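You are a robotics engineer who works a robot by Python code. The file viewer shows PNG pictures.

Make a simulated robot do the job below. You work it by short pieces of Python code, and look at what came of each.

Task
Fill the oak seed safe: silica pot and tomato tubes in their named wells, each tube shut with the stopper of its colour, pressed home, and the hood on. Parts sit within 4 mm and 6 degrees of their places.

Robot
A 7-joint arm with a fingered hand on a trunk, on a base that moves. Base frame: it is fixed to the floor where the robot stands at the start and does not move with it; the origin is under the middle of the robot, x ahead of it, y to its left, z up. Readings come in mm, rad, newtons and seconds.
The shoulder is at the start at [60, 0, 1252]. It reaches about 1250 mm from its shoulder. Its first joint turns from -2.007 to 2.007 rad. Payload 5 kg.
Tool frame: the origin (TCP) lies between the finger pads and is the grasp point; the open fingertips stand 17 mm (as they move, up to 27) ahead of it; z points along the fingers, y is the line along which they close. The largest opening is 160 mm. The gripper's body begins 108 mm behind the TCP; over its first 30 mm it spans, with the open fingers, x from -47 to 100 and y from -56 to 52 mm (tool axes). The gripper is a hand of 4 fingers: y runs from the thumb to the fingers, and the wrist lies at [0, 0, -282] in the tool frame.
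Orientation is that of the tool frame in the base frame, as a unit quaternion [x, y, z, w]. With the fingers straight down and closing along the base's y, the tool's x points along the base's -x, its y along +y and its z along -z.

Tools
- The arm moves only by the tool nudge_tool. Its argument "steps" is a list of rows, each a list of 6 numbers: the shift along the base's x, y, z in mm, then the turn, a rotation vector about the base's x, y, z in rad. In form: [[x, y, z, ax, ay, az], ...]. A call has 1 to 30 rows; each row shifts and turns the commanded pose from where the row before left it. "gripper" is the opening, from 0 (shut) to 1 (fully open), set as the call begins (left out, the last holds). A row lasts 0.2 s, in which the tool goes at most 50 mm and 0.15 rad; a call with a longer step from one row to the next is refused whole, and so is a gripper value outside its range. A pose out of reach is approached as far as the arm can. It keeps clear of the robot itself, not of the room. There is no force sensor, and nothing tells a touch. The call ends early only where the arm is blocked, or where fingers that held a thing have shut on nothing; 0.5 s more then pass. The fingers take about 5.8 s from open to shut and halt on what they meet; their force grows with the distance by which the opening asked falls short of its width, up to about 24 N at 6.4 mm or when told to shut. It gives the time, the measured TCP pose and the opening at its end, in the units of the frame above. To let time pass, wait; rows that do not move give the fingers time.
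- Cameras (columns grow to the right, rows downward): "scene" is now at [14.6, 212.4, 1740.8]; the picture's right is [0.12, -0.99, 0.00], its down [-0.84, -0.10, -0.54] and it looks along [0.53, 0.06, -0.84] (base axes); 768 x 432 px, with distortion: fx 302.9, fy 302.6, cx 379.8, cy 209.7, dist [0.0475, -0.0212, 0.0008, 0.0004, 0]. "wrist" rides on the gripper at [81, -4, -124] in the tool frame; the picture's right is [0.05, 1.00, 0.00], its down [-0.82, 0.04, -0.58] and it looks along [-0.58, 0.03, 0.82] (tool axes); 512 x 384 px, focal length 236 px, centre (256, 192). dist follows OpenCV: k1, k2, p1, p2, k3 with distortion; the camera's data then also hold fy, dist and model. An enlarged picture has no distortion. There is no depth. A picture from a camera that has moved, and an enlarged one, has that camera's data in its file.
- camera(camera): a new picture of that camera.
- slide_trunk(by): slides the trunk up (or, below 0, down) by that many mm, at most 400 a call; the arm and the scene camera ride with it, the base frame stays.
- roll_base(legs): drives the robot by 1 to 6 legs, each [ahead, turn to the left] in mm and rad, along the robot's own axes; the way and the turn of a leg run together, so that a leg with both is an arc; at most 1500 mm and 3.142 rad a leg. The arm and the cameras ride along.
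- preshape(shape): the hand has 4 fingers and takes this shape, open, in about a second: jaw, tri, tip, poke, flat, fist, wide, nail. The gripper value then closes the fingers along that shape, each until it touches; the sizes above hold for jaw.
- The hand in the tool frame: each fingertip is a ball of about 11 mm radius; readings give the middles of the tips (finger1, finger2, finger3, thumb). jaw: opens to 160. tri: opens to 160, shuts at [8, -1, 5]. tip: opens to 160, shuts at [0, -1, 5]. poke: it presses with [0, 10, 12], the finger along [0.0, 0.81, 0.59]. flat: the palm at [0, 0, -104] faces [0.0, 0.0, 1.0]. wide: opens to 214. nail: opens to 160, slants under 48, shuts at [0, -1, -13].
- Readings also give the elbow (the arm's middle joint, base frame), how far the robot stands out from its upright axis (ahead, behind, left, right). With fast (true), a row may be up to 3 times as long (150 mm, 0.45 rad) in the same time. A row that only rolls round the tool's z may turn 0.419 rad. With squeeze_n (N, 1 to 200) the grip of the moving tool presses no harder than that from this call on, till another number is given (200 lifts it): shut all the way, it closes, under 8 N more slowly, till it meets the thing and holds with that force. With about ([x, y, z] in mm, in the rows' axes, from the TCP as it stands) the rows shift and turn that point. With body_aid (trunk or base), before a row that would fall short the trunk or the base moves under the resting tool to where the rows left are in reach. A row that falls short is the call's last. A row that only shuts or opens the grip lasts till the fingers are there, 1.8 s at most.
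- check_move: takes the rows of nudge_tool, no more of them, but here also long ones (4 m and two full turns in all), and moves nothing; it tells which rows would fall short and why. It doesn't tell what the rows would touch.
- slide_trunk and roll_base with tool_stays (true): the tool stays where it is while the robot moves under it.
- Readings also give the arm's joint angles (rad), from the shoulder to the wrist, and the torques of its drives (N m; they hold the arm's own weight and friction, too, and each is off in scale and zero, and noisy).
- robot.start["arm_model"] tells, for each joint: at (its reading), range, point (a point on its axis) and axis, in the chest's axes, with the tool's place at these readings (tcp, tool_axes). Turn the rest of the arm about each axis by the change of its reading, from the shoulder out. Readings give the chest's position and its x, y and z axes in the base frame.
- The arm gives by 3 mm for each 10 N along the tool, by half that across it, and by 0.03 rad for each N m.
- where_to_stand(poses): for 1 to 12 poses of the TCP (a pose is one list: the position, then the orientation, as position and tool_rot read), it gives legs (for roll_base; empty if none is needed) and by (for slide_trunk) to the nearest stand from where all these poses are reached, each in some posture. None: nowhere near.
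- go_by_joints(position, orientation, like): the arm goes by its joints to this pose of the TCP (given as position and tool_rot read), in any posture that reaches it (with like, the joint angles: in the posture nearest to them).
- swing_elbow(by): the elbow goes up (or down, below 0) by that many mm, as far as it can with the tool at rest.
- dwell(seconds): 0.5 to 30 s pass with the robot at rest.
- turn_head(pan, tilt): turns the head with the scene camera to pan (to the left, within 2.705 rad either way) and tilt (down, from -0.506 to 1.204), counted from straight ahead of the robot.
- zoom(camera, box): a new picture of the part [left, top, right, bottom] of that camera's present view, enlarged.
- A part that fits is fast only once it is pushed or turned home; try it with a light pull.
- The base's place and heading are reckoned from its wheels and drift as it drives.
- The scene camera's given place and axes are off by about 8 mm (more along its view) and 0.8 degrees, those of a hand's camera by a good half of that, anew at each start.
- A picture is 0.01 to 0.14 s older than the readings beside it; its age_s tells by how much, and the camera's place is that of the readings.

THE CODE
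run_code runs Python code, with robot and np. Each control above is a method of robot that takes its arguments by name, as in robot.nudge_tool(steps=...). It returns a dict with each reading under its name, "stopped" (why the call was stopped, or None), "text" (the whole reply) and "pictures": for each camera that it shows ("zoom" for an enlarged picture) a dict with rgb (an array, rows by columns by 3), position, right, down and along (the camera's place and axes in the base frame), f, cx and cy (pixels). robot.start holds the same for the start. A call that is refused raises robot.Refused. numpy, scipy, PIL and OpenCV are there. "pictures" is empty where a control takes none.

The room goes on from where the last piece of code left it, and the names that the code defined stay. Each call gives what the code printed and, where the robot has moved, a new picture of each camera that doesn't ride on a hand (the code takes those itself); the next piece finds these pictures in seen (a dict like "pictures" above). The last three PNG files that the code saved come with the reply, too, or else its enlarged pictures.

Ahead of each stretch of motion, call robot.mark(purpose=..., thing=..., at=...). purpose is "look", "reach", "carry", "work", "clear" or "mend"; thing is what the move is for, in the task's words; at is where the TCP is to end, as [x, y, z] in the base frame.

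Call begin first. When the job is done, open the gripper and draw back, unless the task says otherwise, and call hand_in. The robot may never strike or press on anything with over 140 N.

Request:
begin()

```text
The code runs in /workdir/runs/start0.
clock: 0.0
position: [163.8, 617.1, 1105.3]
tool_rot: [0.0, 1.0, 0.001, -0.001]
gripper_width: 160.0
shape: jaw
fingertips: [[30.7, 90.4, 6.7], [0.4, 89.9, 6.9], [-29.8, 90.7, 7.0], [0.6, -91.9, 4.6]]
joint angles: [-1.1, 0.499, 0.386, 1.871, -0.25, 0.819, 0.042]
joint torques: [2.13, -33.39, 3.43, -8.09, -0.03, -0.09, 0.13]
elbow: [170.4, 250.8, 1673.8]
trunk travel left (down, up): [-607.0, 383.0]
robot x, y, heading: [-1.4, -2.5, -0.004]
stands out: [310.0, 310.0, 719.0, 350.0]
chest position: [-0.3, 0.9, 1253.2]
chest axes: [[1.0, 0.0, 0.0], [0.0, 1.0, -0.0003], [0.0, 0.0003, 1.0]]
head pan, tilt: [0.115, 1.004]
at 0 s; pictures: scene
```

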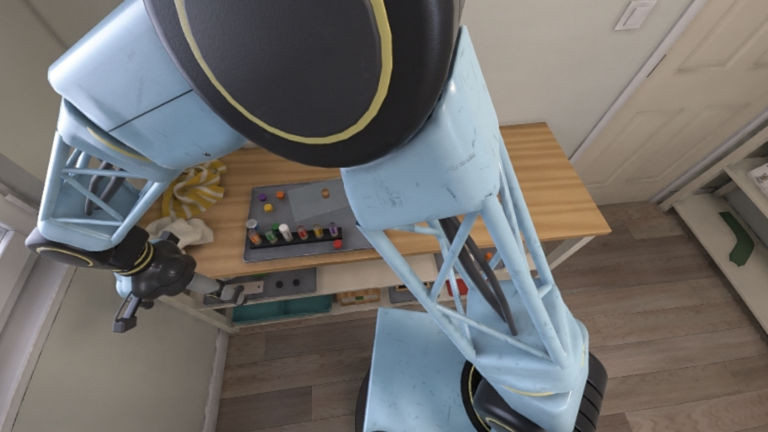

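```python
import json
s=robot.start
for k,v in s.items():
    if k not in('pictures','text'): print(k,v)
print({k:v for k,v in s['pictures']['scene'].items() if k!='rgb'})
from PIL import Image
def save(p,n): Image.fromarray(np.asarray(p['rgb']).astype(np.uint8)).save(n)
z=robot.zoom(camera='scene',box=[230,165,390,275]); p=z['pictures']['zoom']; save(p,'z1.png'); print(p['rgb'].shape,{k:v for k,v in p.items() if k!='rgb'})
z=robot.zoom(camera='scene',box=[140,100,640,360]); p=z['pictures']['zoom']; save(p,'z2.png')
z=robot.camera(camera='wrist'); p=z['pictures']['wrist']; save(p,'w.png');print({k:v for k,v in p.items() if k!='rgb'})
```

```text
stopped None
clock 0.0
position [163.8, 617.1, 1105.3]
tool_rot [0.0, 1.0, 0.001, -0.001]
gripper_width 160.0
shape jaw
fingertips [[30.7, 90.4, 6.7], [0.4, 89.9, 6.9], [-29.8, 90.7, 7.0], [0.6, -91.9, 4.6]]
joint angles [-1.1, 0.499, 0.386, 1.871, -0.25, 0.819, 0.042]
joint torques [2.13, -33.39, 3.43, -8.09, -0.03, -0.09, 0.13]
elbow [170.4, 250.8, 1673.8]
trunk travel left (down, up) [-607.0, 383.0]
robot x, y, heading [-1.4, -2.5, -0.004]
stands out [310.0, 310.0, 719.0, 350.0]
chest position [-0.3, 0.9, 1253.2]
chest axes [[1.0, 0.0, 0.0], [0.0, 1.0, -0.0003], [0.0, 0.0003, 1.0]]
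head pan, tilt [0.115, 1.004]
arm_model {'at': [-1.09868, 0.49916, 0.38537, 1.87134, -0.24888, 0.81821, 0.04206], 'range': [[-1.95477, 1.95477], [-0.31416, 2.70526], [-2.56563, 2.56563], [0.03491, 2.56563], [-2.86234, 2.86234], [-2.00713, 2.00713], [-3.00197, 3.00197]], 'point': [[60.0, -0.4, -99.9], [60.0, -0.4, 0.1], [92.6, 63.4, 131.6], [170.1, 251.0, 419.3], [175.0, 387.6, 349.1], [165.3, 616.1, 135.0], [165.3, 616.2, 65.0]], 'axis': [[0.0, 0.0003, -1.0], [-0.8906, 0.4547, 0.0001], [0.2176, 0.4261, 0.8781], [-0.9754, 0.1273, 0.18], [-0.0309, 0.7294, -0.6834], [-0.9991, -0.0421, 0.0002], [-0.0002, 0.0003, -1.0]], 'slides': [False, False, False, False, False, False, False], 'tcp': [165.3, 616.2, -146.8], 'tool_axes': [[-1.0, 0.0, 0.0002], [0.0, 1.0, 0.0003], [-0.0002, 0.0003, -1.0]]}
{'position': array([  14.6,  212.4, 1740.8]), 'right': array([ 1.155e-01, -9.933e-01,  3.000e-04]), 'down': array([-0.8382, -0.0976, -0.5366]), 'along': array([ 0.533 ,  0.0617, -0.8438]), 'f': 302.9, 'cx': 379.8, 'cy': 209.7, 'fy': 302.6, 'dist': array([ 0.0475, -0.0212,  0.0008,  0.0004,  0.    ]), 'model': 'radial', 'age_s': 0.042}
(435, 768, 3) {'position': array([  14.6,  212.4, 1740.8]), 'right': array([ 1.155e-01, -9.933e-01,  3.000e-04]), 'down': array([-0.8382, -0.0976, -0.5366]), 'along': array([ 0.533 ,  0.0617, -0.8438]), 'f': 1199.1, 'cx': 657.3, 'cy': 176.9, 'age_s': 0.042}
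{'position': array([  84. ,  614. , 1229.9]), 'right': array([-5.240e-02,  9.987e-01, -9.000e-04]), 'down': array([0.8159, 0.0434, 0.5766]), 'along': array([ 0.5758,  0.0295, -0.817 ]), 'f': 236.2, 'cx': 256.0, 'cy': 192.0, 'age_s': 0.013}
at 0 s; pictures: z1.png, z2.png, w.png
```

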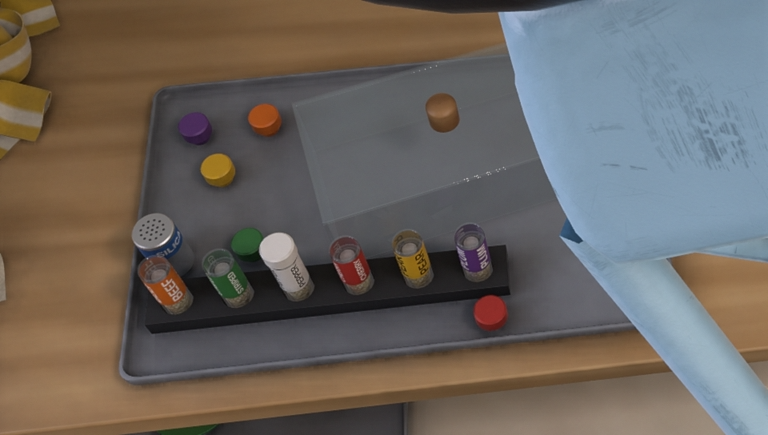

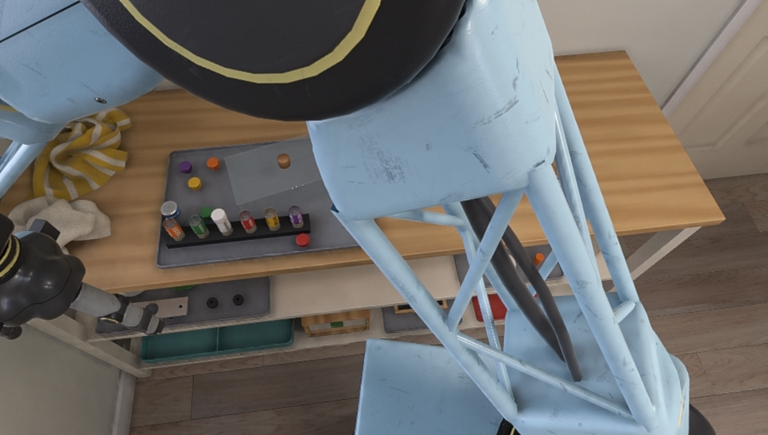

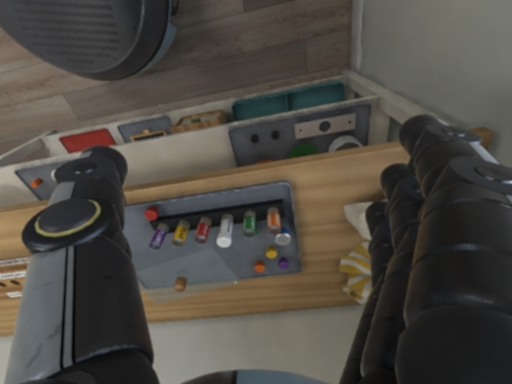

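```python
import cv2
from scipy.spatial.transform import Rotation as Rot
def ray(p,u,v):
    f=p['f']; fy=p.get('fy',f)
    if 'dist' in p and p['dist'] is not None:
        K=np.array([[f,0,p['cx']],[0,fy,p['cy']],[0,0,1.]])
        x,y=cv2.undistortPoints(np.array([[[u,v]]],float),K,np.array(p['dist'],float))[0,0]
    else: x,y=(u-p['cx'])/f,(v-p['cy'])/fy
    d=x*np.array(p['right'])+y*np.array(p['down'])+np.array(p['along'])
    return np.array(p['position'],float),d/np.linalg.norm(d)
def onz(p,u,v,z):
    o,d=ray(p,u,v); return o+d*(z-o[2])/d[2]
def tri(obs):
    A=np.zeros((3,3));b=np.zeros(3);R=[]
    for p,u,v in obs:
        o,d=ray(p,u,v);M=np.eye(3)-np.outer(d,d);A+=M;b+=M@o;R.append((o,M))
    X=np.linalg.solve(A,b)
    return X,[round(float(np.linalg.norm(M@(X-o))),1) for o,M in R]
def proj(p,X):
    X=np.atleast_2d(np.array(X,float))-p['position']
    x=X@p['right'];y=X@p['down'];z=X@p['along'];x=x/z;y=y/z
    if 'dist' in p and p['dist'] is not None:
        k1,k2,p1,p2,k3=p['dist'];r2=x*x+y*y;s=1+k1*r2+k2*r2**2+k3*r2**3
        x,y=x*s+2*p1*x*y+p2*(r2+2*x*x),y*s+p1*(r2+2*y*y)+2*p2*x*y
    return np.stack([p['cx']+p['f']*x,p['cy']+p.get('fy',p['f'])*y],1)
def zoom(cam,box,n=None):
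    p=robot.zoom(camera=cam,box=[int(b) for b in box])['pictures']['zoom']
    if n: save(p,n)
    return p
def cam(c,n=None):
    p=robot.camera(camera=c)['pictures'][c]
    if n: save(p,n)
    return p
np.set_printoptions(precision=3,suppress=True,linewidth=150)
S0a=zoom('scene',[235,175,363,265],'z1.png')
W0a=zoom('wrist',[120,170,320,310],'z2.png')
W0b=zoom('wrist',[0,220,130,330],'z3.png')
print(S0a['rgb'].shape,W0a['rgb'].shape,S0a['f'],W0a['f'])
```

```text
(435, 768, 3) (384, 512, 3) 1464.9 604.6
at 0 s; pictures: z1.png, z2.png, z3.png
```

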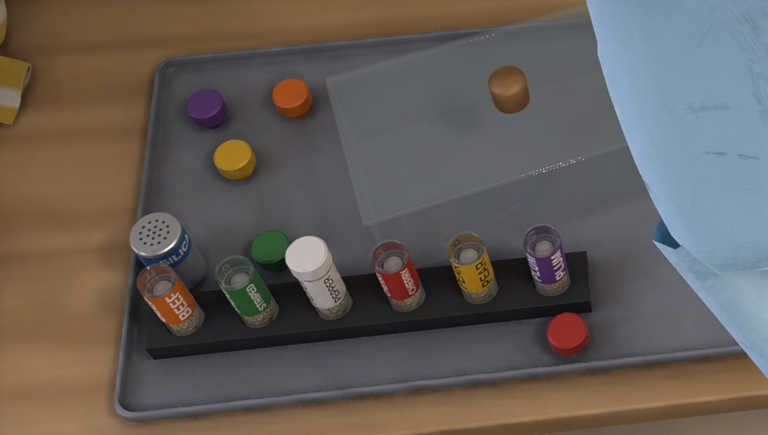

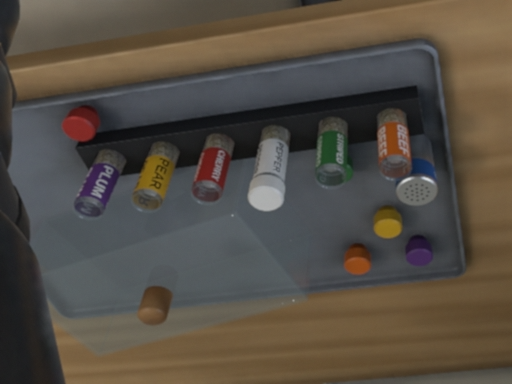

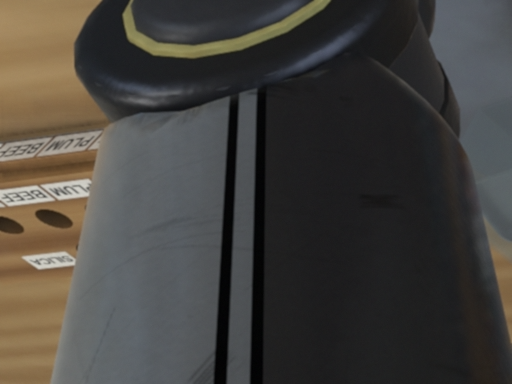

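```python
pts={'purple':((206,105),(419,252)),'orange':((292,95),(357,262)),'yellow':((234,156),(388,225)),'red':((568,331),(80,126)),'knob':((508,80),(153,313)),
'silica':((156,232),(417,190)),'pepper':((306,254),(266,197)),'beef':((158,281),(396,168)),'striped':((235,272),(331,173)),'cherry':((391,257),(207,190)),'pear':((467,249),(148,197)),'plum':((543,241),(90,206)),
'trayNL':((117,414),(438,44)),'trayFL':((158,62),(464,274)),'rackR':((586,253),(90,168)),'hoodc':((362,224),(236,213)),'hoodc2':((325,79),(305,299))}
for k,(a,b) in pts.items(): print(k,*tri([(S0a,*a),(W0a,*b)]))
```

```text
purple [601.135 715.013 822.771] [0.1, 0.1]
orange [615.112 650.608 827.149] [0.3, 0.3]
yellow [557.078 678.125 825.634] [0.3, 0.3]
red [438.354 401.101 832.804] [2.0, 2.0]
knob [589.315 463.656 910.458] [0.8, 0.8]
silica [468.434 693.596 861.77 ] [0.1, 0.1]
pepper [442.96  568.395 900.598] [0.8, 0.8]
beef [422.348 669.02  882.291] [0.7, 0.7]
striped [433.465 618.94  881.682] [1.3, 1.3]
cherry [455.428 518.285 884.188] [1.0, 1.0]
pear [466.898 469.107 884.119] [1.4, 1.4]
plum [478.488 419.808 885.377] [1.0, 1.0]
trayNL [356.86 704.09 801.  ] [0.5, 0.5]
trayFL [639.576 768.616 818.932] [1.1, 1.1]
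rackR [498.25  398.496 828.385] [6.1, 6.1]
hoodc [474.724 541.782 890.401] [1.0, 1.0]
hoodc2 [588.855 599.894 891.138] [0.4, 0.4]
at 0 s; pictures: none, as the robot has not moved
```

```python
for z in (820,850):
    print(z,[onz(W0b,*uv,z).round(0) for uv in [(50,260),(54,219),(8,226),(70,190),(72,142)]])
def rows(d,yaw,n): return [[d[0]/n,d[1]/n,d[2]/n,0,0,yaw/n]]*n
r=robot.check_move(steps=[[304,77,-145,0,0,0.22],[0,0,-110,0,0,0],[0,0,110,0,0,0],[180,-560,0,0,0,-1.57],[0,0,-110,0,0,0],[0,0,110,0,0,0],[-226,535,0,0,0,0],[0,0,-100,0,0,0]])
print(r['text'])
Sa=zoom('scene',[236,205,300,255],'z1.png')
Sb=zoom('scene',[290,205,354,255],'z2.png')
Sc=zoom('scene',[380,190,540,270],'z3.png')
print(Sa['f'])
```

```text
820 [array([796., -91., 820.]), array([734., -55., 820.]), array([ 746., -100.,  820.]), array([693., -21., 820.]), array([631.,  11., 820.])]
850 [array([744., -40., 850.]), array([686.,  -6., 850.]), array([698., -47., 850.]), array([648.,  25., 850.]), array([591.,  55., 850.])]
every row is in reach
fingertips at the last pose, as now bent (base frame): [[505.0, 718.0, 853.0], [511.0, 688.0, 853.0], [518.0, 659.0, 853.0], [334.0, 648.0, 856.0]]
2644.0
at 0 s; pictures: scene, z1.png, z2.png, z3.png
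```

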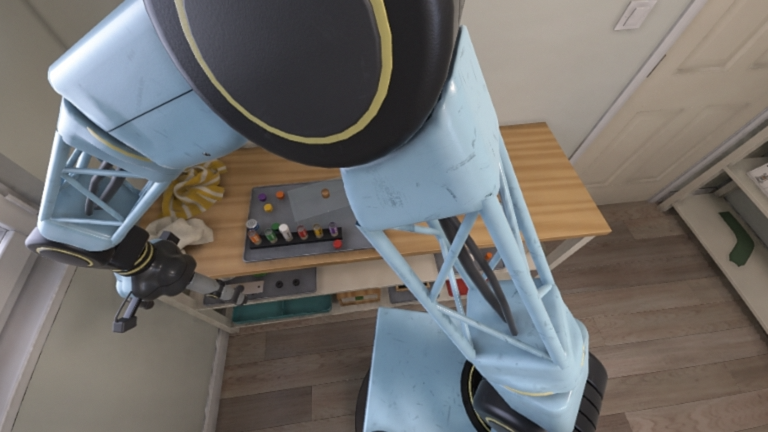

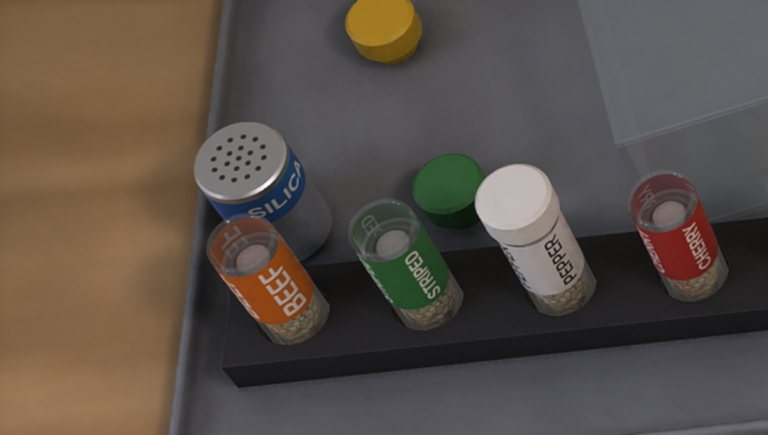

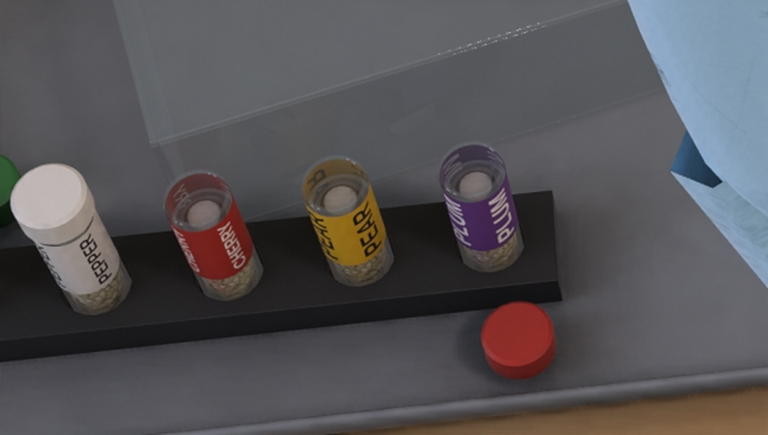

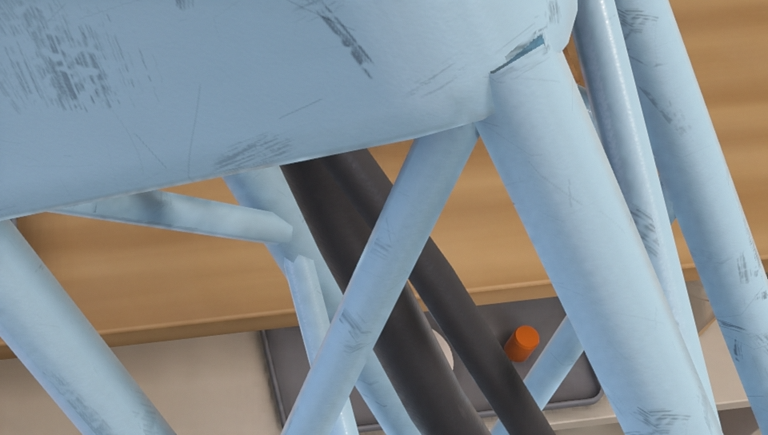

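```python
R0=Rot.from_quat([0,1,0,0])
def Ry(yaw): return Rot.from_rotvec([0,0,yaw])*R0
ST={'last':robot.start,'p':np.array(robot.start['position'],float),'R':Rot.from_quat(robot.start['tool_rot'])}
def show(r):
    R=Rot.from_quat(r['tool_rot'])
    print('t',r['clock'],'pos',r['position'],'cmd',ST['p'].round(1),'rv',(R*R0.inv()).as_rotvec().round(3),'z',R.apply([0,0,1]).round(3),'w',r['gripper_width'],'stop',r['stopped'])
def go(wps,grip=None,v=40,w=0.13,rad=25,pad=0,ease=True,dry=False,**kw):
    """wps: list of (pos, yaw or Rotation or None[, speed]); corners rounded, rows of <= v mm."""
    P=[ST['p'].copy()];Rs=[ST['R']];V=[]
    for wp in wps:
        P.append(np.array(wp[0],float)); y=wp[1]
        Rs.append(Rs[-1] if y is None else (y if isinstance(y,Rot) else Ry(y))); V.append(wp[2] if len(wp)>2 else v)
    pts=[];rr=[];vv=[]
    for i in range(len(V)):
        L=np.linalg.norm(P[i+1]-P[i]);rv=(Rs[i+1]*Rs[i].inv()).as_rotvec()
        n=max(2,int(L),int(np.linalg.norm(rv)*100))
        for k in range(n):
            pts.append(P[i]+(P[i+1]-P[i])*k/n);rr.append(Rot.from_rotvec(rv*k/n)*Rs[i]);vv.append(V[i])
    pts.append(P[-1]);rr.append(Rs[-1]);vv.append(V[-1]);pts=np.array(pts);N=len(pts)
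    if rad>0 and len(V)>1:
        q=pts.copy()
        for i in range(N):
            h=min(int(rad),i,N-1-i);q[i]=pts[i-h:i+h+1].mean(0)
        pts=q
    ds=np.linalg.norm(np.diff(pts,axis=0),axis=1);s=np.r_[0,np.cumsum(ds)]
    vv=np.array(vv,float)
    if ease:
        vv[0]=min(vv[0],10);vv[-1]=min(vv[-1],8)
        for i in range(1,N): vv[i]=min(vv[i],np.sqrt(vv[i-1]**2+2*14*ds[i-1]))
        for i in range(N-2,-1,-1): vv[i]=min(vv[i],np.sqrt(vv[i+1]**2+2*14*ds[i]))
    da=np.array([(rr[i+1]*rr[i].inv()).magnitude() for i in range(N-1)])
    T=np.r_[0,np.cumsum(np.maximum(ds/vv[:-1],da/w)+1e-9)];n=max(1,int(np.ceil(T[-1]-1e-3)))
    steps=[];pp=P[0];Rp=Rs[0]
    for k in range(1,n+1):
        f=np.interp(T[-1]*k/n,T,np.arange(N));i=min(int(f),N-2);a=f-i
        p=pts[i]*(1-a)+pts[i+1]*a;R=Rot.from_rotvec((rr[i+1]*rr[i].inv()).as_rotvec()*a)*rr[i]
        steps.append([float(x) for x in np.r_[p-pp,(R*Rp.inv()).as_rotvec()]]);pp=p;Rp=R
    steps+=[[0.]*6]*pad
    if dry: return steps
    for i in range(0,len(steps),30):
        a=dict(steps=steps[i:i+30],**kw)
        if grip is not None: a['gripper']=float(grip)/160
        r=robot.nudge_tool(**a)
        if r['stopped']: break
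    ST['last']=r
    if r['stopped']:
        ST['p']=np.array(r['position'],float);ST['R']=Rot.from_quat(r['tool_rot']);show(r);print(r['text']);raise RuntimeError('stopped')
    ST['p']=P[-1];ST['R']=Rs[-1];show(r);return r
def grip(wd,n=1,**kw):
    r=robot.nudge_tool(steps=[[0.]*6]*n,gripper=float(wd)/160,**kw);ST['last']=r;show(r);print(r['fingertips']);return r
def tag(p):
    r=ST['last'];p=dict(p);p['tcp']=np.array(r['position'],float);p['R']=Rot.from_quat(r['tool_rot']);p['tips']=np.array(r['fingertips']);return p
def wcam(n=None): return tag(cam('wrist',n))
def wzoom(box,n=None): return tag(zoom('wrist',box,n))
robot.mark(purpose='reach',thing='silica pot',at=[468,694,855])
r=robot.preshape(shape='tip');print(r['text'])
r=go([([400,675,1000],0.2)],grip=54)
print(r['text'])
W1=wcam('w.png')
```

```text
clock: 0.9
position: [163.9, 617.2, 1105.3]
tool_rot: [0.0, 1.0, 0.001, -0.001]
gripper_width: 160.0
shape: tip
fingertips: [[29.7, 117.8, -9.1], [0.4, 89.9, 6.9], [-30.2, 117.4, -8.7], [-0.1, -93.5, 4.0]]
joint angles: [-1.1, 0.499, 0.386, 1.871, -0.25, 0.819, 0.042]
joint torques: [2.55, -33.94, 4.16, -8.1, -0.01, 0.0, 0.01]
elbow: [170.3, 251.5, 1672.3]
trunk travel left (down, up): [-607.0, 383.0]
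robot x, y, heading: [-1.4, -2.5, -0.004]
stands out: [310.0, 310.0, 750.0, 350.0]
chest position: [-0.3, 0.9, 1253.2]
chest axes: [[1.0, 0.0, 0.0], [0.0, 1.0, -0.0003], [0.0, 0.0003, 1.0]]
head pan, tilt: [0.115, 1.004]
t 3.2 pos [400.6, 675.7, 1000.9] cmd [ 400.  675. 1000.] rv [-0.006 -0.002  0.2  ] z [ 0.003 -0.006 -1.   ] w 56.1 stop None
clock: 3.2
position: [400.6, 675.7, 1000.9]
tool_rot: [-0.1, 0.995, -0.003, 0.001]
gripper_width: 56.1
shape: tip
fingertips: [[29.4, 122.9, -12.8], [-0.1, 33.1, 4.7], [-30.2, 122.8, -12.4], [-0.5, -44.6, 4.2]]
joint angles: [-0.871, 0.841, 0.36, 1.513, -0.363, 0.855, -0.408]
joint torques: [1.44, -44.33, 5.17, -6.78, -0.16, -0.1, 0.01]
elbow: [303.2, 314.8, 1552.2]
joints allow a turn about the tool's z of: [4.363, -2.967]
trunk travel left (down, up): [-607.0, 383.0]
robot x, y, heading: [-1.4, -2.5, -0.004]
stands out: [454.0, 310.0, 819.0, 350.0]
chest position: [-0.3, 0.9, 1253.2]
chest axes: [[1.0, 0.0, 0.0], [0.0, 1.0, -0.0003], [0.0, 0.0003, 1.0]]
head pan, tilt: [0.115, 1.004]
at 3 s; pictures: scene, w.png
```

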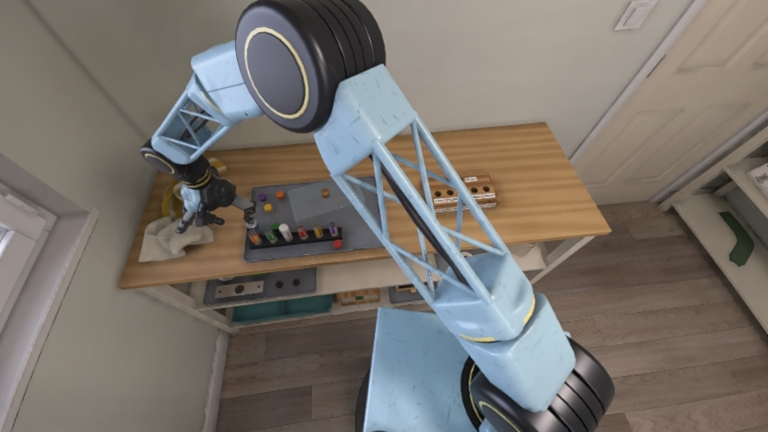

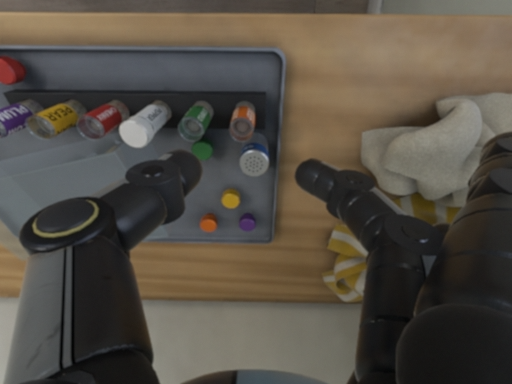

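```python
S1a=zoom('scene',[415,165,510,219],'z1.png')
S1h=tag(zoom('scene',[160,165,280,240],'z2.png'))
S1b=zoom('scene',[280,170,400,240],'z3.png')
```

```text
at 3 s; pictures: z1.png, z2.png, z3.png
```

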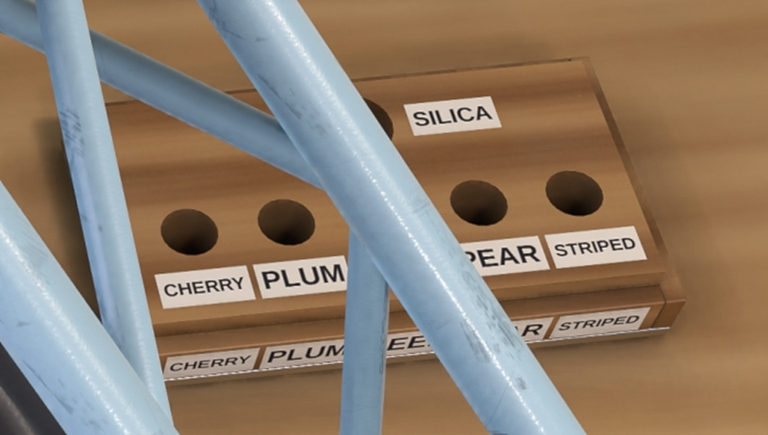

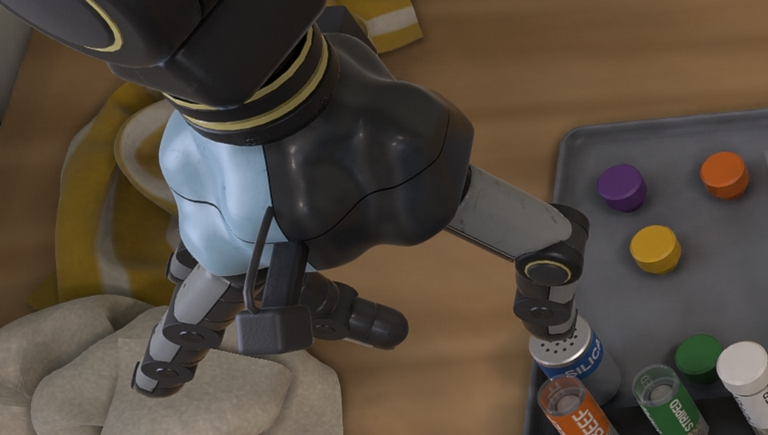

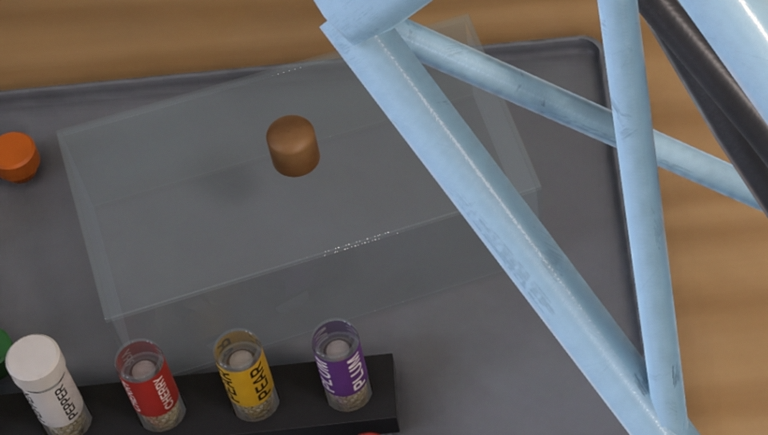

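```python
W1a=wzoom([165,90,295,187],'z1.png')
W1b=wzoom([170,165,290,255],'z2.png')
W1c=wzoom([0,40,180,175],'z3.png')
W1d=wzoom([160,120,360,230])
for p in (W1a,W1b,W1c): print({k:v for k,v in p.items() if k not in('rgb','tips','R')})
print(W1['R'].inv().apply(W1['position']-W1['tcp']),W1['R'].inv().apply([W1['right'],W1['down'],W1['along']]))
```

```text
{'position': array([ 319.6,  656.9, 1125.6]), 'right': array([-0.248,  0.969, -0.005]), 'down': array([0.789, 0.205, 0.58 ]), 'along': array([ 0.563,  0.14 , -0.815]), 'f': 930.1, 'cx': 358.4, 'cy': 402.7, 'age_s': 0.037, 'tcp': array([ 400.6,  675.7, 1000.9])}
{'position': array([ 319.6,  656.9, 1125.6]), 'right': array([-0.248,  0.969, -0.005]), 'down': array([0.789, 0.205, 0.58 ]), 'along': array([ 0.563,  0.14 , -0.815]), 'f': 1007.6, 'cx': 366.9, 'cy': 115.2, 'age_s': 0.037, 'tcp': array([ 400.6,  675.7, 1000.9])}
{'position': array([ 319.6,  656.9, 1125.6]), 'right': array([-0.248,  0.969, -0.005]), 'down': array([0.789, 0.205, 0.58 ]), 'along': array([ 0.563,  0.14 , -0.815]), 'f': 671.7, 'cx': 728.2, 'cy': 432.4, 'age_s': 0.037, 'tcp': array([ 400.6,  675.7, 1000.9])}
[  82.948   -3.075 -124.799] [[ 0.05   0.999 -0.002]
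 [-0.814  0.04  -0.579]
 [-0.578  0.031  0.815]]
at 3 s; pictures: z1.png, z2.png, z3.png
```

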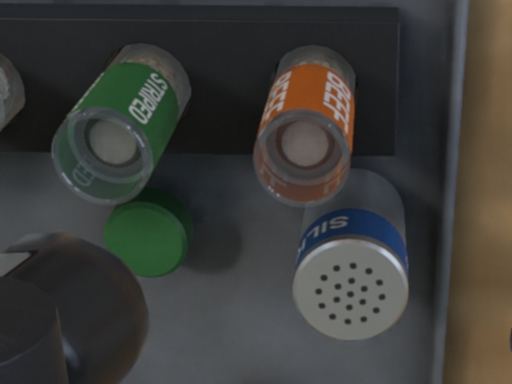

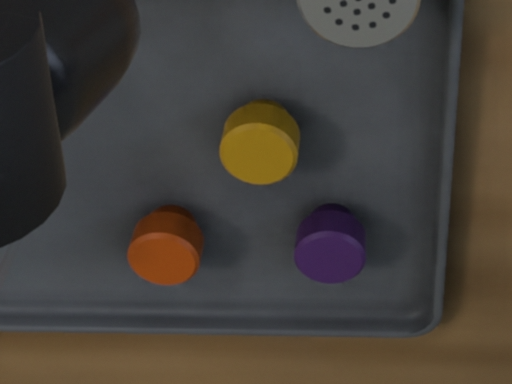

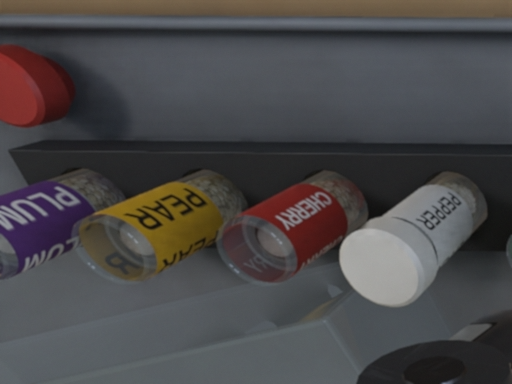

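```python
from scipy.optimize import least_squares
from scipy import ndimage as ndi
def samp(p,X):
    uv=proj(p,X.reshape(-1,3));im=np.asarray(p['rgb'],np.float32)
    out=np.stack([ndi.map_coordinates(im[...,c],[uv[:,1]-.5,uv[:,0]-.5],order=1,cval=0) for c in range(3)],1)
    return out.reshape(X.shape[:-1]+(3,))
def ortho(p,c,half=25,res=6):
    g=(np.arange(int(2*half*res))+.5)/res-half
    X=np.stack(np.broadcast_arrays(c[0]-g[:,None],c[1]-g[None,:],c[2]+0*g[:,None]),-1)
    return np.ascontiguousarray(samp(p,X).clip(0,255).astype(np.uint8))
TILES=[]
def fitc(p,c,r,band=2.5,arc=None,name='',pol=0,fixr=False,half=None,its=3):
    c=np.array(c,float);th=np.radians(np.arange(0,360,3) if arc is None else np.concatenate([np.arange(a,b,3) for a,b in arc]))
    U=np.stack([np.cos(th),np.sin(th),0*th],1)
    for it in range(its):
        rs=np.arange(-band,band,.05)+r
        I=samp(p,c+U[:,None,:]*rs[None,:,None])
        sg=max(2,0.8*np.linalg.norm(c-p['position'])/p['f']/.05)
        D=ndi.gaussian_filter1d(ndi.gaussian_filter1d(I,sg,axis=1,order=1,mode='nearest'),.8,axis=0,mode='nearest')
        G=np.linalg.norm(D,axis=2) if pol==0 else pol*D.sum(2)
        k=G.argmax(1);P=c[:2]+U[:,:2]*rs[k][:,None]
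        best=None;rng=np.random.default_rng(0)
        for _ in range(300):
            q=P[rng.choice(len(P),3,replace=False)];A=np.c_[2*q-2*c[:2],np.ones(3)]
            try: s=np.linalg.solve(A,((q-c[:2])**2).sum(1))
            except: continue
            rr=np.sqrt(max(s[2]+s[0]**2+s[1]**2,0));cc=c[:2]+s[:2]
            if abs(rr-r)>(0.5 if fixr else band): continue
            sc=np.exp(-((np.linalg.norm(P-cc,axis=1)-rr)/.2)**2).sum()
            if best is None or sc>best[0]: best=(sc,cc,rr)
        x0=[*best[1],best[2]] if best else [c[0],c[1],r]
        s=least_squares(lambda x:np.r_[np.linalg.norm(P-x[:2],axis=1)-(r if fixr else x[2])],x0,loss='cauchy',f_scale=.12)
        c[:2]=s.x[:2];r=r if fixr else s.x[2];band=max(.6,band*.45)
    inl=(np.abs(s.fun)<.3).mean()
    half=half or 25;res=125/half;im=ortho(p,c,half,res)
    im=(255*(im/255.)**.7).astype(np.uint8)
    for t in np.radians(np.arange(0,360,10)): cv2.circle(im,(int((half-r*np.sin(t))*res*16-8),int((half-r*np.cos(t))*res*16-8)),12,(0,255,255),-1,cv2.LINE_AA,4)
    cv2.putText(im,name,(3,14),0,.45,(255,255,0),1);TILES.append(im)
    print(name,c.round(2),'r',round(r,2),'inl',round(inl,2))
    return c,r
def tiles(n='t.png',cols=4):
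    T=TILES[:];TILES.clear();cols=min(cols,len(T))
    while len(T)%cols:T.append(T[0]*0)
    Image.fromarray(np.vstack([np.hstack(T[i:i+cols]) for i in range(0,len(T),cols)])).save(n)
OBS=[]
def obs(view,p,name,uv,z,r,**k):
    c0=onz(p,*uv,z) if len(uv)==2 else uv
    c,r=fitc(p,c0,r,name=view+' '+name,**k);OBS[:]=[o for o in OBS if (o[0],o[2])!=(view,name)];OBS.append((view,p,name,c,r));return c,r
obs('W1',W1a,'silica',(350,288),862,16);obs('W1',W1a,'beef',(302,158),883,13);obs('W1',W1a,'striped',(102,157),883,13);obs('W1',W1a,'green',(145,239),826,14)
obs('W1',W1b,'yellow',(258,154),826,14);obs('W1',W1b,'orange',(163,259),826,14);obs('W1',W1b,'purple',(329,257),826,14)
obs('W1',W1c,'pepper',(381,267),900,14);obs('W1',W1c,'cherry',(257,249),883,13);obs('W1',W1c,'pear',(115,248),883,13)
obs('S',Sa,'silica',(241,161),862,16);obs('S',Sa,'beef',(243,246),883,13);obs('S',Sa,'striped',(384,231),883,13);obs('S',Sa,'green',(448,184),826,14);obs('S',Sa,'pepper',(513,197),900,14)
obs('S',Sb,'cherry',(198,202),883,13);obs('S',Sb,'pear',(337,186),883,13);obs('S',Sb,'plum',(473,172),883,13);obs('S',Sb,'red',(518,335),826,14)
for k in('yellow','orange','purple'): obs('S',S0a,k,pts[k][0],826,14)
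tiles(cols=6)
im=np.ascontiguousarray(W1d['rgb']).copy()
for t in W1d['tips'][[1,3]]:
    X=W1d['tcp']+W1d['R'].apply(t);uv=proj(W1d,X)[0];d=(X-W1d['position'])@W1d['along']
    cv2.circle(im,(int(uv[0]),int(uv[1])),int(11*W1d['f']/d),(0,255,0),1)
Image.fromarray(im).resize((1024,768)).save('z1.png')
```

```text
W1 silica [459.79 688.98 862.  ] r 18.34 inl 0.97
W1 beef [412.27 663.83 883.  ] r 13.06 inl 0.82
W1 striped [424.89 612.1  883.  ] r 13.01 inl 0.82
W1 green [477.46 618.73 826.  ] r 14.57 inl 0.9
W1 yellow [554.25 673.52 826.  ] r 14.58 inl 1.0
W1 orange [616.95 646.19 826.  ] r 14.54 inl 1.0
W1 purple [599.11 711.56 826.  ] r 14.55 inl 1.0
W1 pepper [437.6 560.3 900. ] r 14.39 inl 1.0
W1 cherry [450.17 509.17 883.  ] r 12.95 inl 0.93
W1 pear [462.69 458.05 883.  ] r 12.84 inl 0.98
S silica [466.79 693.56 862.  ] r 17.3 inl 0.97
S beef [420.7  668.15 883.  ] r 12.38 inl 0.93
S striped [432.65 618.84 883.  ] r 12.4 inl 0.89
S green [484.58 627.91 826.  ] r 13.81 inl 0.98
S pepper [444.   569.03 900.  ] r 13.69 inl 1.0
S cherry [456.46 520.19 883.  ] r 12.36 inl 0.88
S pear [468.44 470.95 883.  ] r 12.33 inl 0.94
S plum [480.33 421.65 883.  ] r 12.38 inl 0.92
S red [443.78 404.41 826.  ] r 13.79 inl 1.0
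S yellow [557.35 679.03 826.  ] r 13.71 inl 1.0
S orange [616.95 652.69 826.  ] r 13.66 inl 1.0
S purple [600.04 714.67 826.  ] r 13.78 inl 1.0
at 3 s; pictures: t.png, z1.png
```

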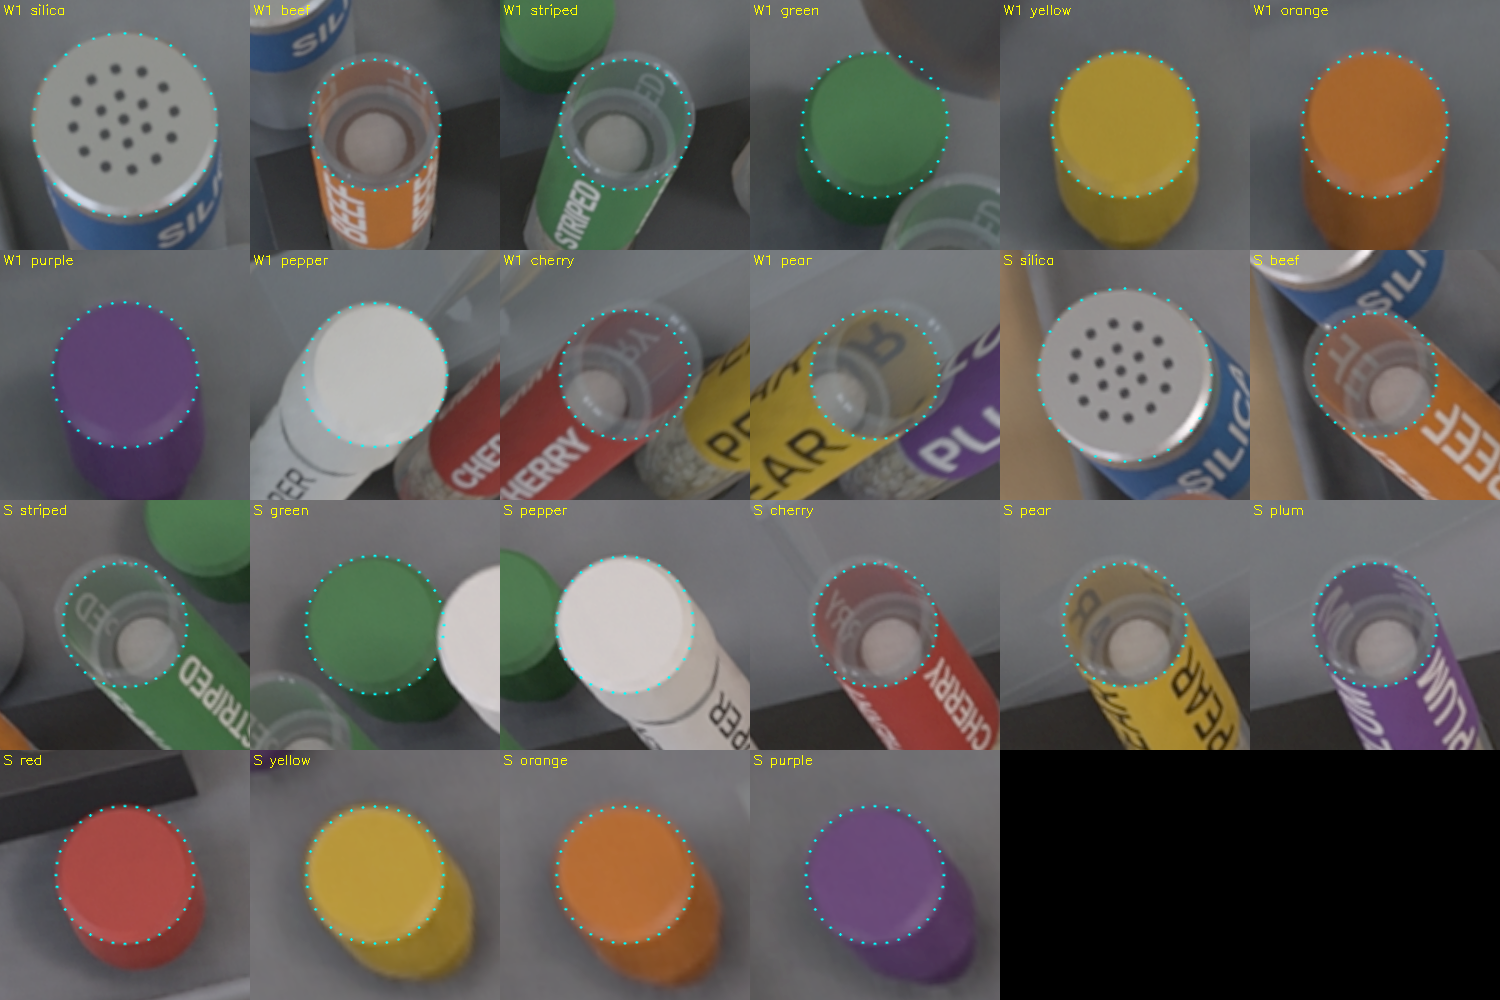

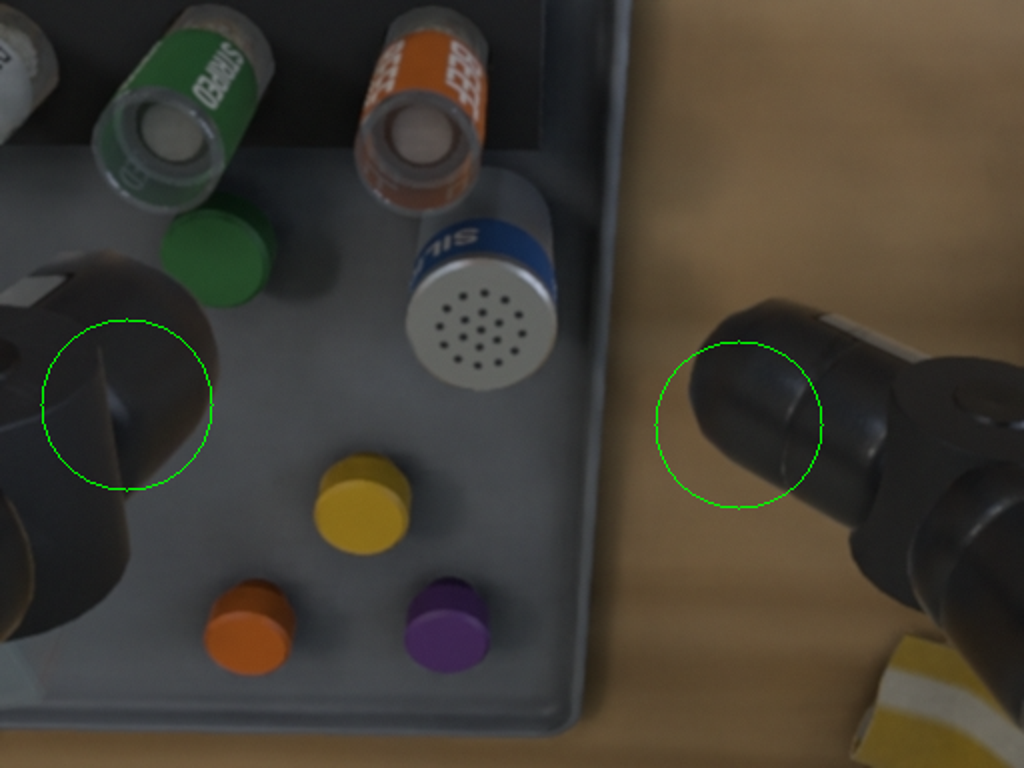

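```python
Z0={'silica':(862,18),'pepper':(900,14),'knob':(910,13)}
for k in('beef','striped','cherry','pear','plum'):Z0[k]=(883,12.8)
for k in('yellow','orange','purple','red'):Z0[k]=(826,14)
for k,(z,r) in Z0.items(): obs('W0',W0a,k,pts[k][1],z,r)
obs('S',S1b,'knob',(291,133),910,13)
tiles(cols=5)
CT=np.array([81.,-4,-124])
def Cm(p):
    M=np.array([p['right'],p['down'],p['along']]).T;u,_,vt=np.linalg.svd(M);return u@vt
W0a.update(tcp=np.array(robot.start['position'],float),R=Rot.from_quat(robot.start['tool_rot']))
CR=Rot.concatenate([p['R'].inv()*Rot.from_matrix(Cm(p)) for p in (W0a,W1a)]).mean()
def fused(p):
    Rc=Rot.from_matrix(Cm(p))*CR.inv();R=Rot.concatenate([Rc,p['R']]).mean()
    return .4*(p['position']-R.apply(CT))+.6*p['tcp'],R
TIPOBS=[(W1d,1,(386,190.5)),(W1d,3,(62.5,172.5))]
PTS=[];HELD=[];PRI=[]
GROUPS=[['beef','striped','cherry','pear','plum'],['yellow','orange','purple','red','green']]
CAL={}
def ba(verbose=True):
    views=sorted({o[0] for o in OBS+PTS if o[0][0]!='S'});names=sorted({o[2] for o in OBS+PTS})
    F={o[0]:fused(o[1]) for o in OBS+PTS if o[0][0]!='S'}
    init={o[2]:np.r_[o[3],o[4]] for o in OBS+PTS}
    nv=len(views);x0=np.r_[np.zeros(14+6*nv),np.concatenate([init[n] for n in names])]
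    pre=[]
    for v,p,n,c,r in OBS+PTS:
        C=Cm(p);d=c-p['position'];L=np.linalg.norm(d);pre.append((v,p,names.index(n),C,C.T@d/L,r/L))
    def pose(x,v):
        e=x[14+6*views.index(v):][:6];return F[v][0]+e[:3],Rot.from_rotvec(e[3:]/1000)*F[v][1]
    def res(x,parts=False):
        Rw=CR*Rot.from_rotvec(x[3:6]/1000);tw=CT+x[:3];Rs=Rot.from_rotvec(x[9:12]/1000).as_matrix()
        X=x[14+6*nv:].reshape(-1,4);cams={}
        for v in views:
            t,R=pose(x,v);cams[v]=(t+R.apply(tw),(R*Rw).as_matrix())
        out=[]
        for v,p,i,C,d,a in pre:
            if v[0]=='S': o,M,fs=p['position']+x[6:9],C@Rs,1+x[13]/1000
            else: (o,M),fs=cams[v],1+x[12]/1000
            q=M.T@(X[i,:3]-o);L=np.linalg.norm(q);dd=d*[1,1,fs];dd/=np.linalg.norm(dd)
            sg=.15+L/2500
            out.append(np.r_[(q-dd*L)/sg,(a*L/fs-X[i,3])/(.06+L/8000) if a>0 else X[i,3]])
        if parts: return out
        out+=[x[:3]/4,x[3:6]/7,x[6:9]/9,x[9:12]/12,x[12:14]/3,x[14:14+6*nv]/np.tile([.7,.7,.7,2,2,2],nv)]
        for p,i,uv in TIPOBS:
            d=Cm(p).T@ray(p,*uv)[1];q=Rw.inv().apply(p['tips'][i]*[0,1,1]-tw);out.append((q-d*np.linalg.norm(q))/1.5)
        for g in GROUPS:
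            I=[names.index(n) for n in g if n in names]
            if I: out+=[(X[I,2]-X[I,2].mean())/.2,(X[I,3]-X[I,3].mean())/.03]
        for fn in PRI: out.append(np.atleast_1d(fn(dict(zip(names,X)),tw,Rw)))
        return np.concatenate(out)
    s=least_squares(res,x0,loss='soft_l1',f_scale=2);x=s.x;sd=np.sqrt(np.diag(np.linalg.pinv(s.jac.T@s.jac)))
    CAL.update(x=x,tw=CT+x[:3],Rw=CR*Rot.from_rotvec(x[3:6]/1000),X=dict(zip(names,x[14+6*nv:].reshape(-1,4))),pose={v:pose(x,v) for v in views})
    print('cost',round(s.cost,1),'wrist',x[:6].round(1),'sd',sd[:6].round(1),'scene',x[6:12].round(1),'f',x[12:14].round(1))
    if verbose:
        for i,v in enumerate(views):print(v,x[14+6*i:][:6].round(1))
        for i,n in enumerate(names):print(n,CAL['X'][n].round(2),sd[14+6*nv+4*i:][:3].round(1))
    for o,e in zip(OBS+PTS,res(x,True)):
        if np.abs(e).max()>2.5:print('  big',o[0],o[2],e.round(1))
def cal(p,view=None,tool=False):
    q=dict(p);x=CAL['x']
    if abs(p['position'][2]-1740)<100:
        q['position']=p['position']+x[6:9];M=Cm(p)@Rot.from_rotvec(x[9:12]/1000).as_matrix();fs=1+x[13]/1000
    else:
        t,R=(np.zeros(3),R0) if tool else (CAL['pose'][view] if view in CAL['pose'] else fused(p))
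        q['position']=t+R.apply(CAL['tw']);M=(R*CAL['Rw']).as_matrix();fs=1+x[12]/1000;q['tcp']=t;q['R']=R
    q['right'],q['down'],q['along']=M.T;q['f']=p['f']*fs
    if 'fy' in p:q['fy']=p['fy']*fs
    return q
ba()
```

```text
W0 silica [469.54 693.62 862.  ] r 18.11 inl 1.0
W0 pepper [444.43 567.68 900.  ] r 14.08 inl 1.0
W0 knob [591.43 462.34 910.  ] r 13.35 inl 0.99
W0 beef [420.9  669.41 883.  ] r 12.79 inl 0.99
W0 striped [432.65 617.97 883.  ] r 12.72 inl 0.9
W0 cherry [456.76 517.6  883.  ] r 12.66 inl 0.97
W0 pear [468.19 467.59 883.  ] r 12.51 inl 0.98
W0 plum [480.82 417.47 883.  ] r 12.49 inl 0.96
W0 yellow [559.76 678.42 826.  ] r 13.7 inl 1.0
W0 orange [619.27 651.31 826.  ] r 14.08 inl 0.98
W0 purple [595.78 713.74 826.  ] r 14.69 inl 0.94
W0 red [444.44 395.75 826.  ] r 13.96 inl 1.0
S knob [589.94 465.09 910.  ] r 12.89 inl 0.98
cost 42.9 wrist [-5.2  0.5  1.  -5.4 -8.2 -1. ] sd [1.8 1.2 2.5 4.  3.4 4.1] scene [ 2.9  4.4  3.  -3.   0.9 -2.2] f [-0.2  0.1]
W0 [-0.1 -0.2 -0.3  0.3 -4.7  0.4]
W1 [ 0.1  0.2  0.3 -1.4  3.3 -0.8]
beef [413.39 662.88 899.56  12.12] [2.1 1.4 3. ]
cherry [448.74 517.85 899.49  12.12] [2.4 1.6 3. ]
green [473.03 620.37 848.85  13.43] [2.5 1.5 3.3]
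knob [579.76 463.76 925.82  12.8 ] [3.1 2.  3.3]
orange [602.15 645.03 848.81  13.42] [3.1 1.8 3.3]
pear [460.47 469.54 899.43  12.11] [2.5 1.8 3. ]
pepper [436.87 566.06 915.44  13.46] [2.3 1.5 3. ]
plum [472.45 421.11 899.49  12.11] [2.7 1.9 3. ]
purple [584.97 705.31 848.77  13.43] [3.  1.8 3.3]
red [433.92 402.65 848.83  13.42] [2.8 2.  3.3]
silica [455.55 685.2  884.24  16.87] [2.3 1.5 3.2]
striped [425.11 614.36 899.52  12.12] [2.2 1.4 3. ]
yellow [544.11 670.68 848.83  13.42] [2.8 1.7 3.3]
  big W0 yellow [-0.4 -0.4  0.1 -3. ]
  big W0 purple [ 0.4  8.6 -2.7  4.6]
at 3 s; pictures: t.png
```

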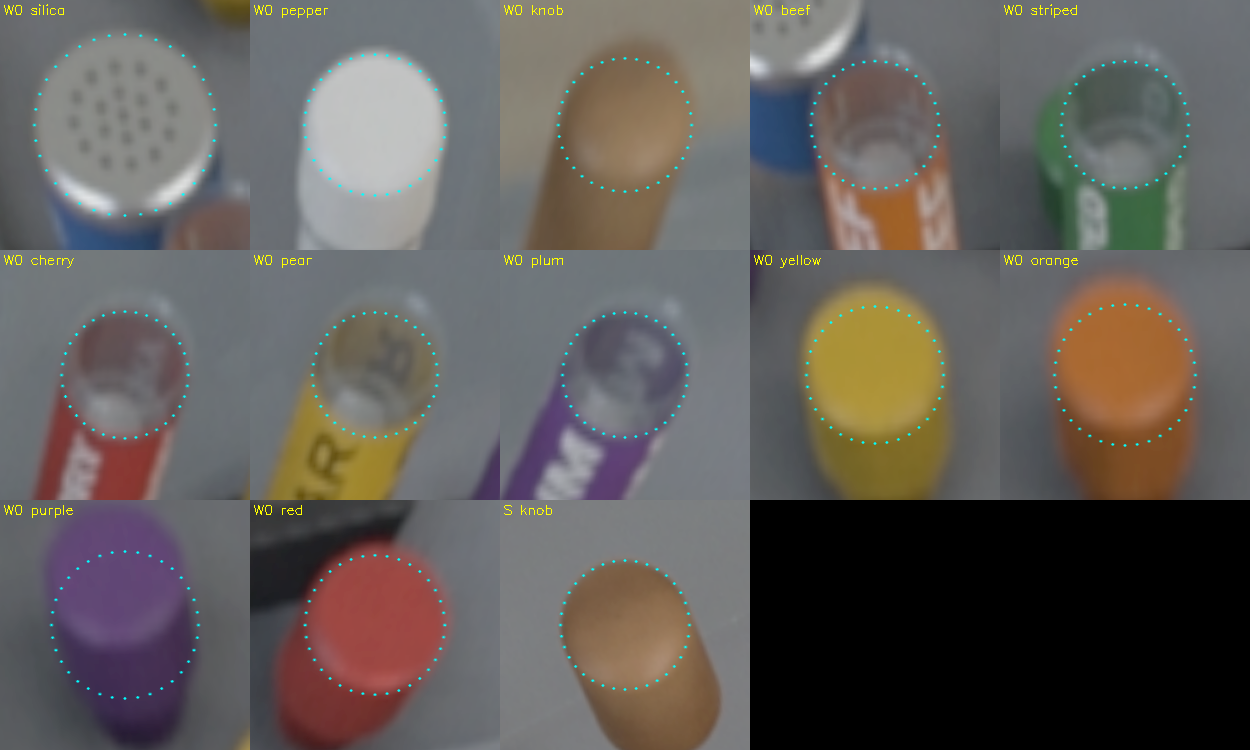

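```python
def auto(view,p,name,X=None,**k):
    X=CAL['X'][name] if X is None else np.array(X,float);q=cal(p,view);uv=proj(q,X[:3])[0]
    o,d=ray(p,*uv);L=np.linalg.norm(X[:3]-q['position'])
    return obs(view,p,name,o+d*L,None,X[3],**k)
obs('W0',W0a,'yellow',(388,227.5),826,14);obs('W0',W0a,'orange',(357,265),826,14);obs('W0',W0a,'purple',(420,256.5),826,14);obs('W0',W0a,'red',(79,127),826,14);obs('W0',W0a,'knob',(152,315.5),910,13.3)
ba(False)
for k in('yellow','orange','purple','red','knob'): auto('W0',W0a,k,band=1.5)
tiles(cols=5);ba()
```

```text
W0 yellow [562.07 678.79 826.  ] r 14.25 inl 1.0
W0 orange [622.91 651.81 826.  ] r 14.13 inl 1.0
W0 purple [605.58 715.9  826.  ] r 14.11 inl 1.0
W0 red [445.18 395.49 826.  ] r 14.09 inl 1.0
W0 knob [594.13 461.62 910.  ] r 13.41 inl 0.99
cost 8.2 wrist [-5.3  0.8  1.1 -5.6 -9.5 -2.2] sd [1.8 1.2 2.5 3.6 3.4 4.1] scene [-1.4  0.7  2.2  2.  -0.5 -3.1] f [-0.3 -0.3]
W0 yellow [537.66 675.47 846.73] r 13.57 inl 1.0
W0 orange [596.24 650.03 846.08] r 13.47 inl 1.0
W0 purple [579.03 710.64 846.71] r 13.41 inl 1.0
W0 red [428.27 405.79 845.2 ] r 13.48 inl 1.0
W0 knob [575.   467.37 922.07] r 12.88 inl 0.98
cost 8.0 wrist [-5.3  0.8  1.1 -5.7 -9.4 -2. ] sd [1.8 1.2 2.5 3.6 3.4 4. ] scene [-1.6  0.4  2.   2.4 -0.7 -3. ] f [-0.3 -0.4]
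W0 [ 0.1 -0.1  0.  -1.  -0.6  0.6]
W1 [-0.1  0.1 -0.   0.4  0.3 -0.9]
beef [414.2  662.95 897.69  12.19] [2.1 1.4 3. ]
cherry [449.83 517.09 897.67  12.19] [2.4 1.6 3. ]
green [473.85 620.33 848.09  13.49] [2.5 1.5 3.3]
knob [581.26 463.05 925.41  12.82] [3.1 2.  3.2]
orange [603.79 645.14 848.09  13.48] [3.  1.8 3.3]
pear [461.65 468.52 897.62  12.17] [2.5 1.8 3. ]
pepper [437.82 565.58 913.69  13.53] [2.3 1.5 3. ]
plum [473.8  419.97 897.65  12.18] [2.7 1.9 3. ]
purple [586.93 705.8  848.08  13.48] [2.9 1.8 3.3]
red [434.79 401.43 848.09  13.49] [2.8 2.  3.3]
silica [457.22 685.57 881.37  17.02] [2.3 1.5 3.2]
striped [426.01 614.15 897.66  12.19] [2.2 1.4 3. ]
yellow [545.22 670.74 848.1   13.49] [2.7 1.7 3.3]
at 3 s; pictures: t.png
```

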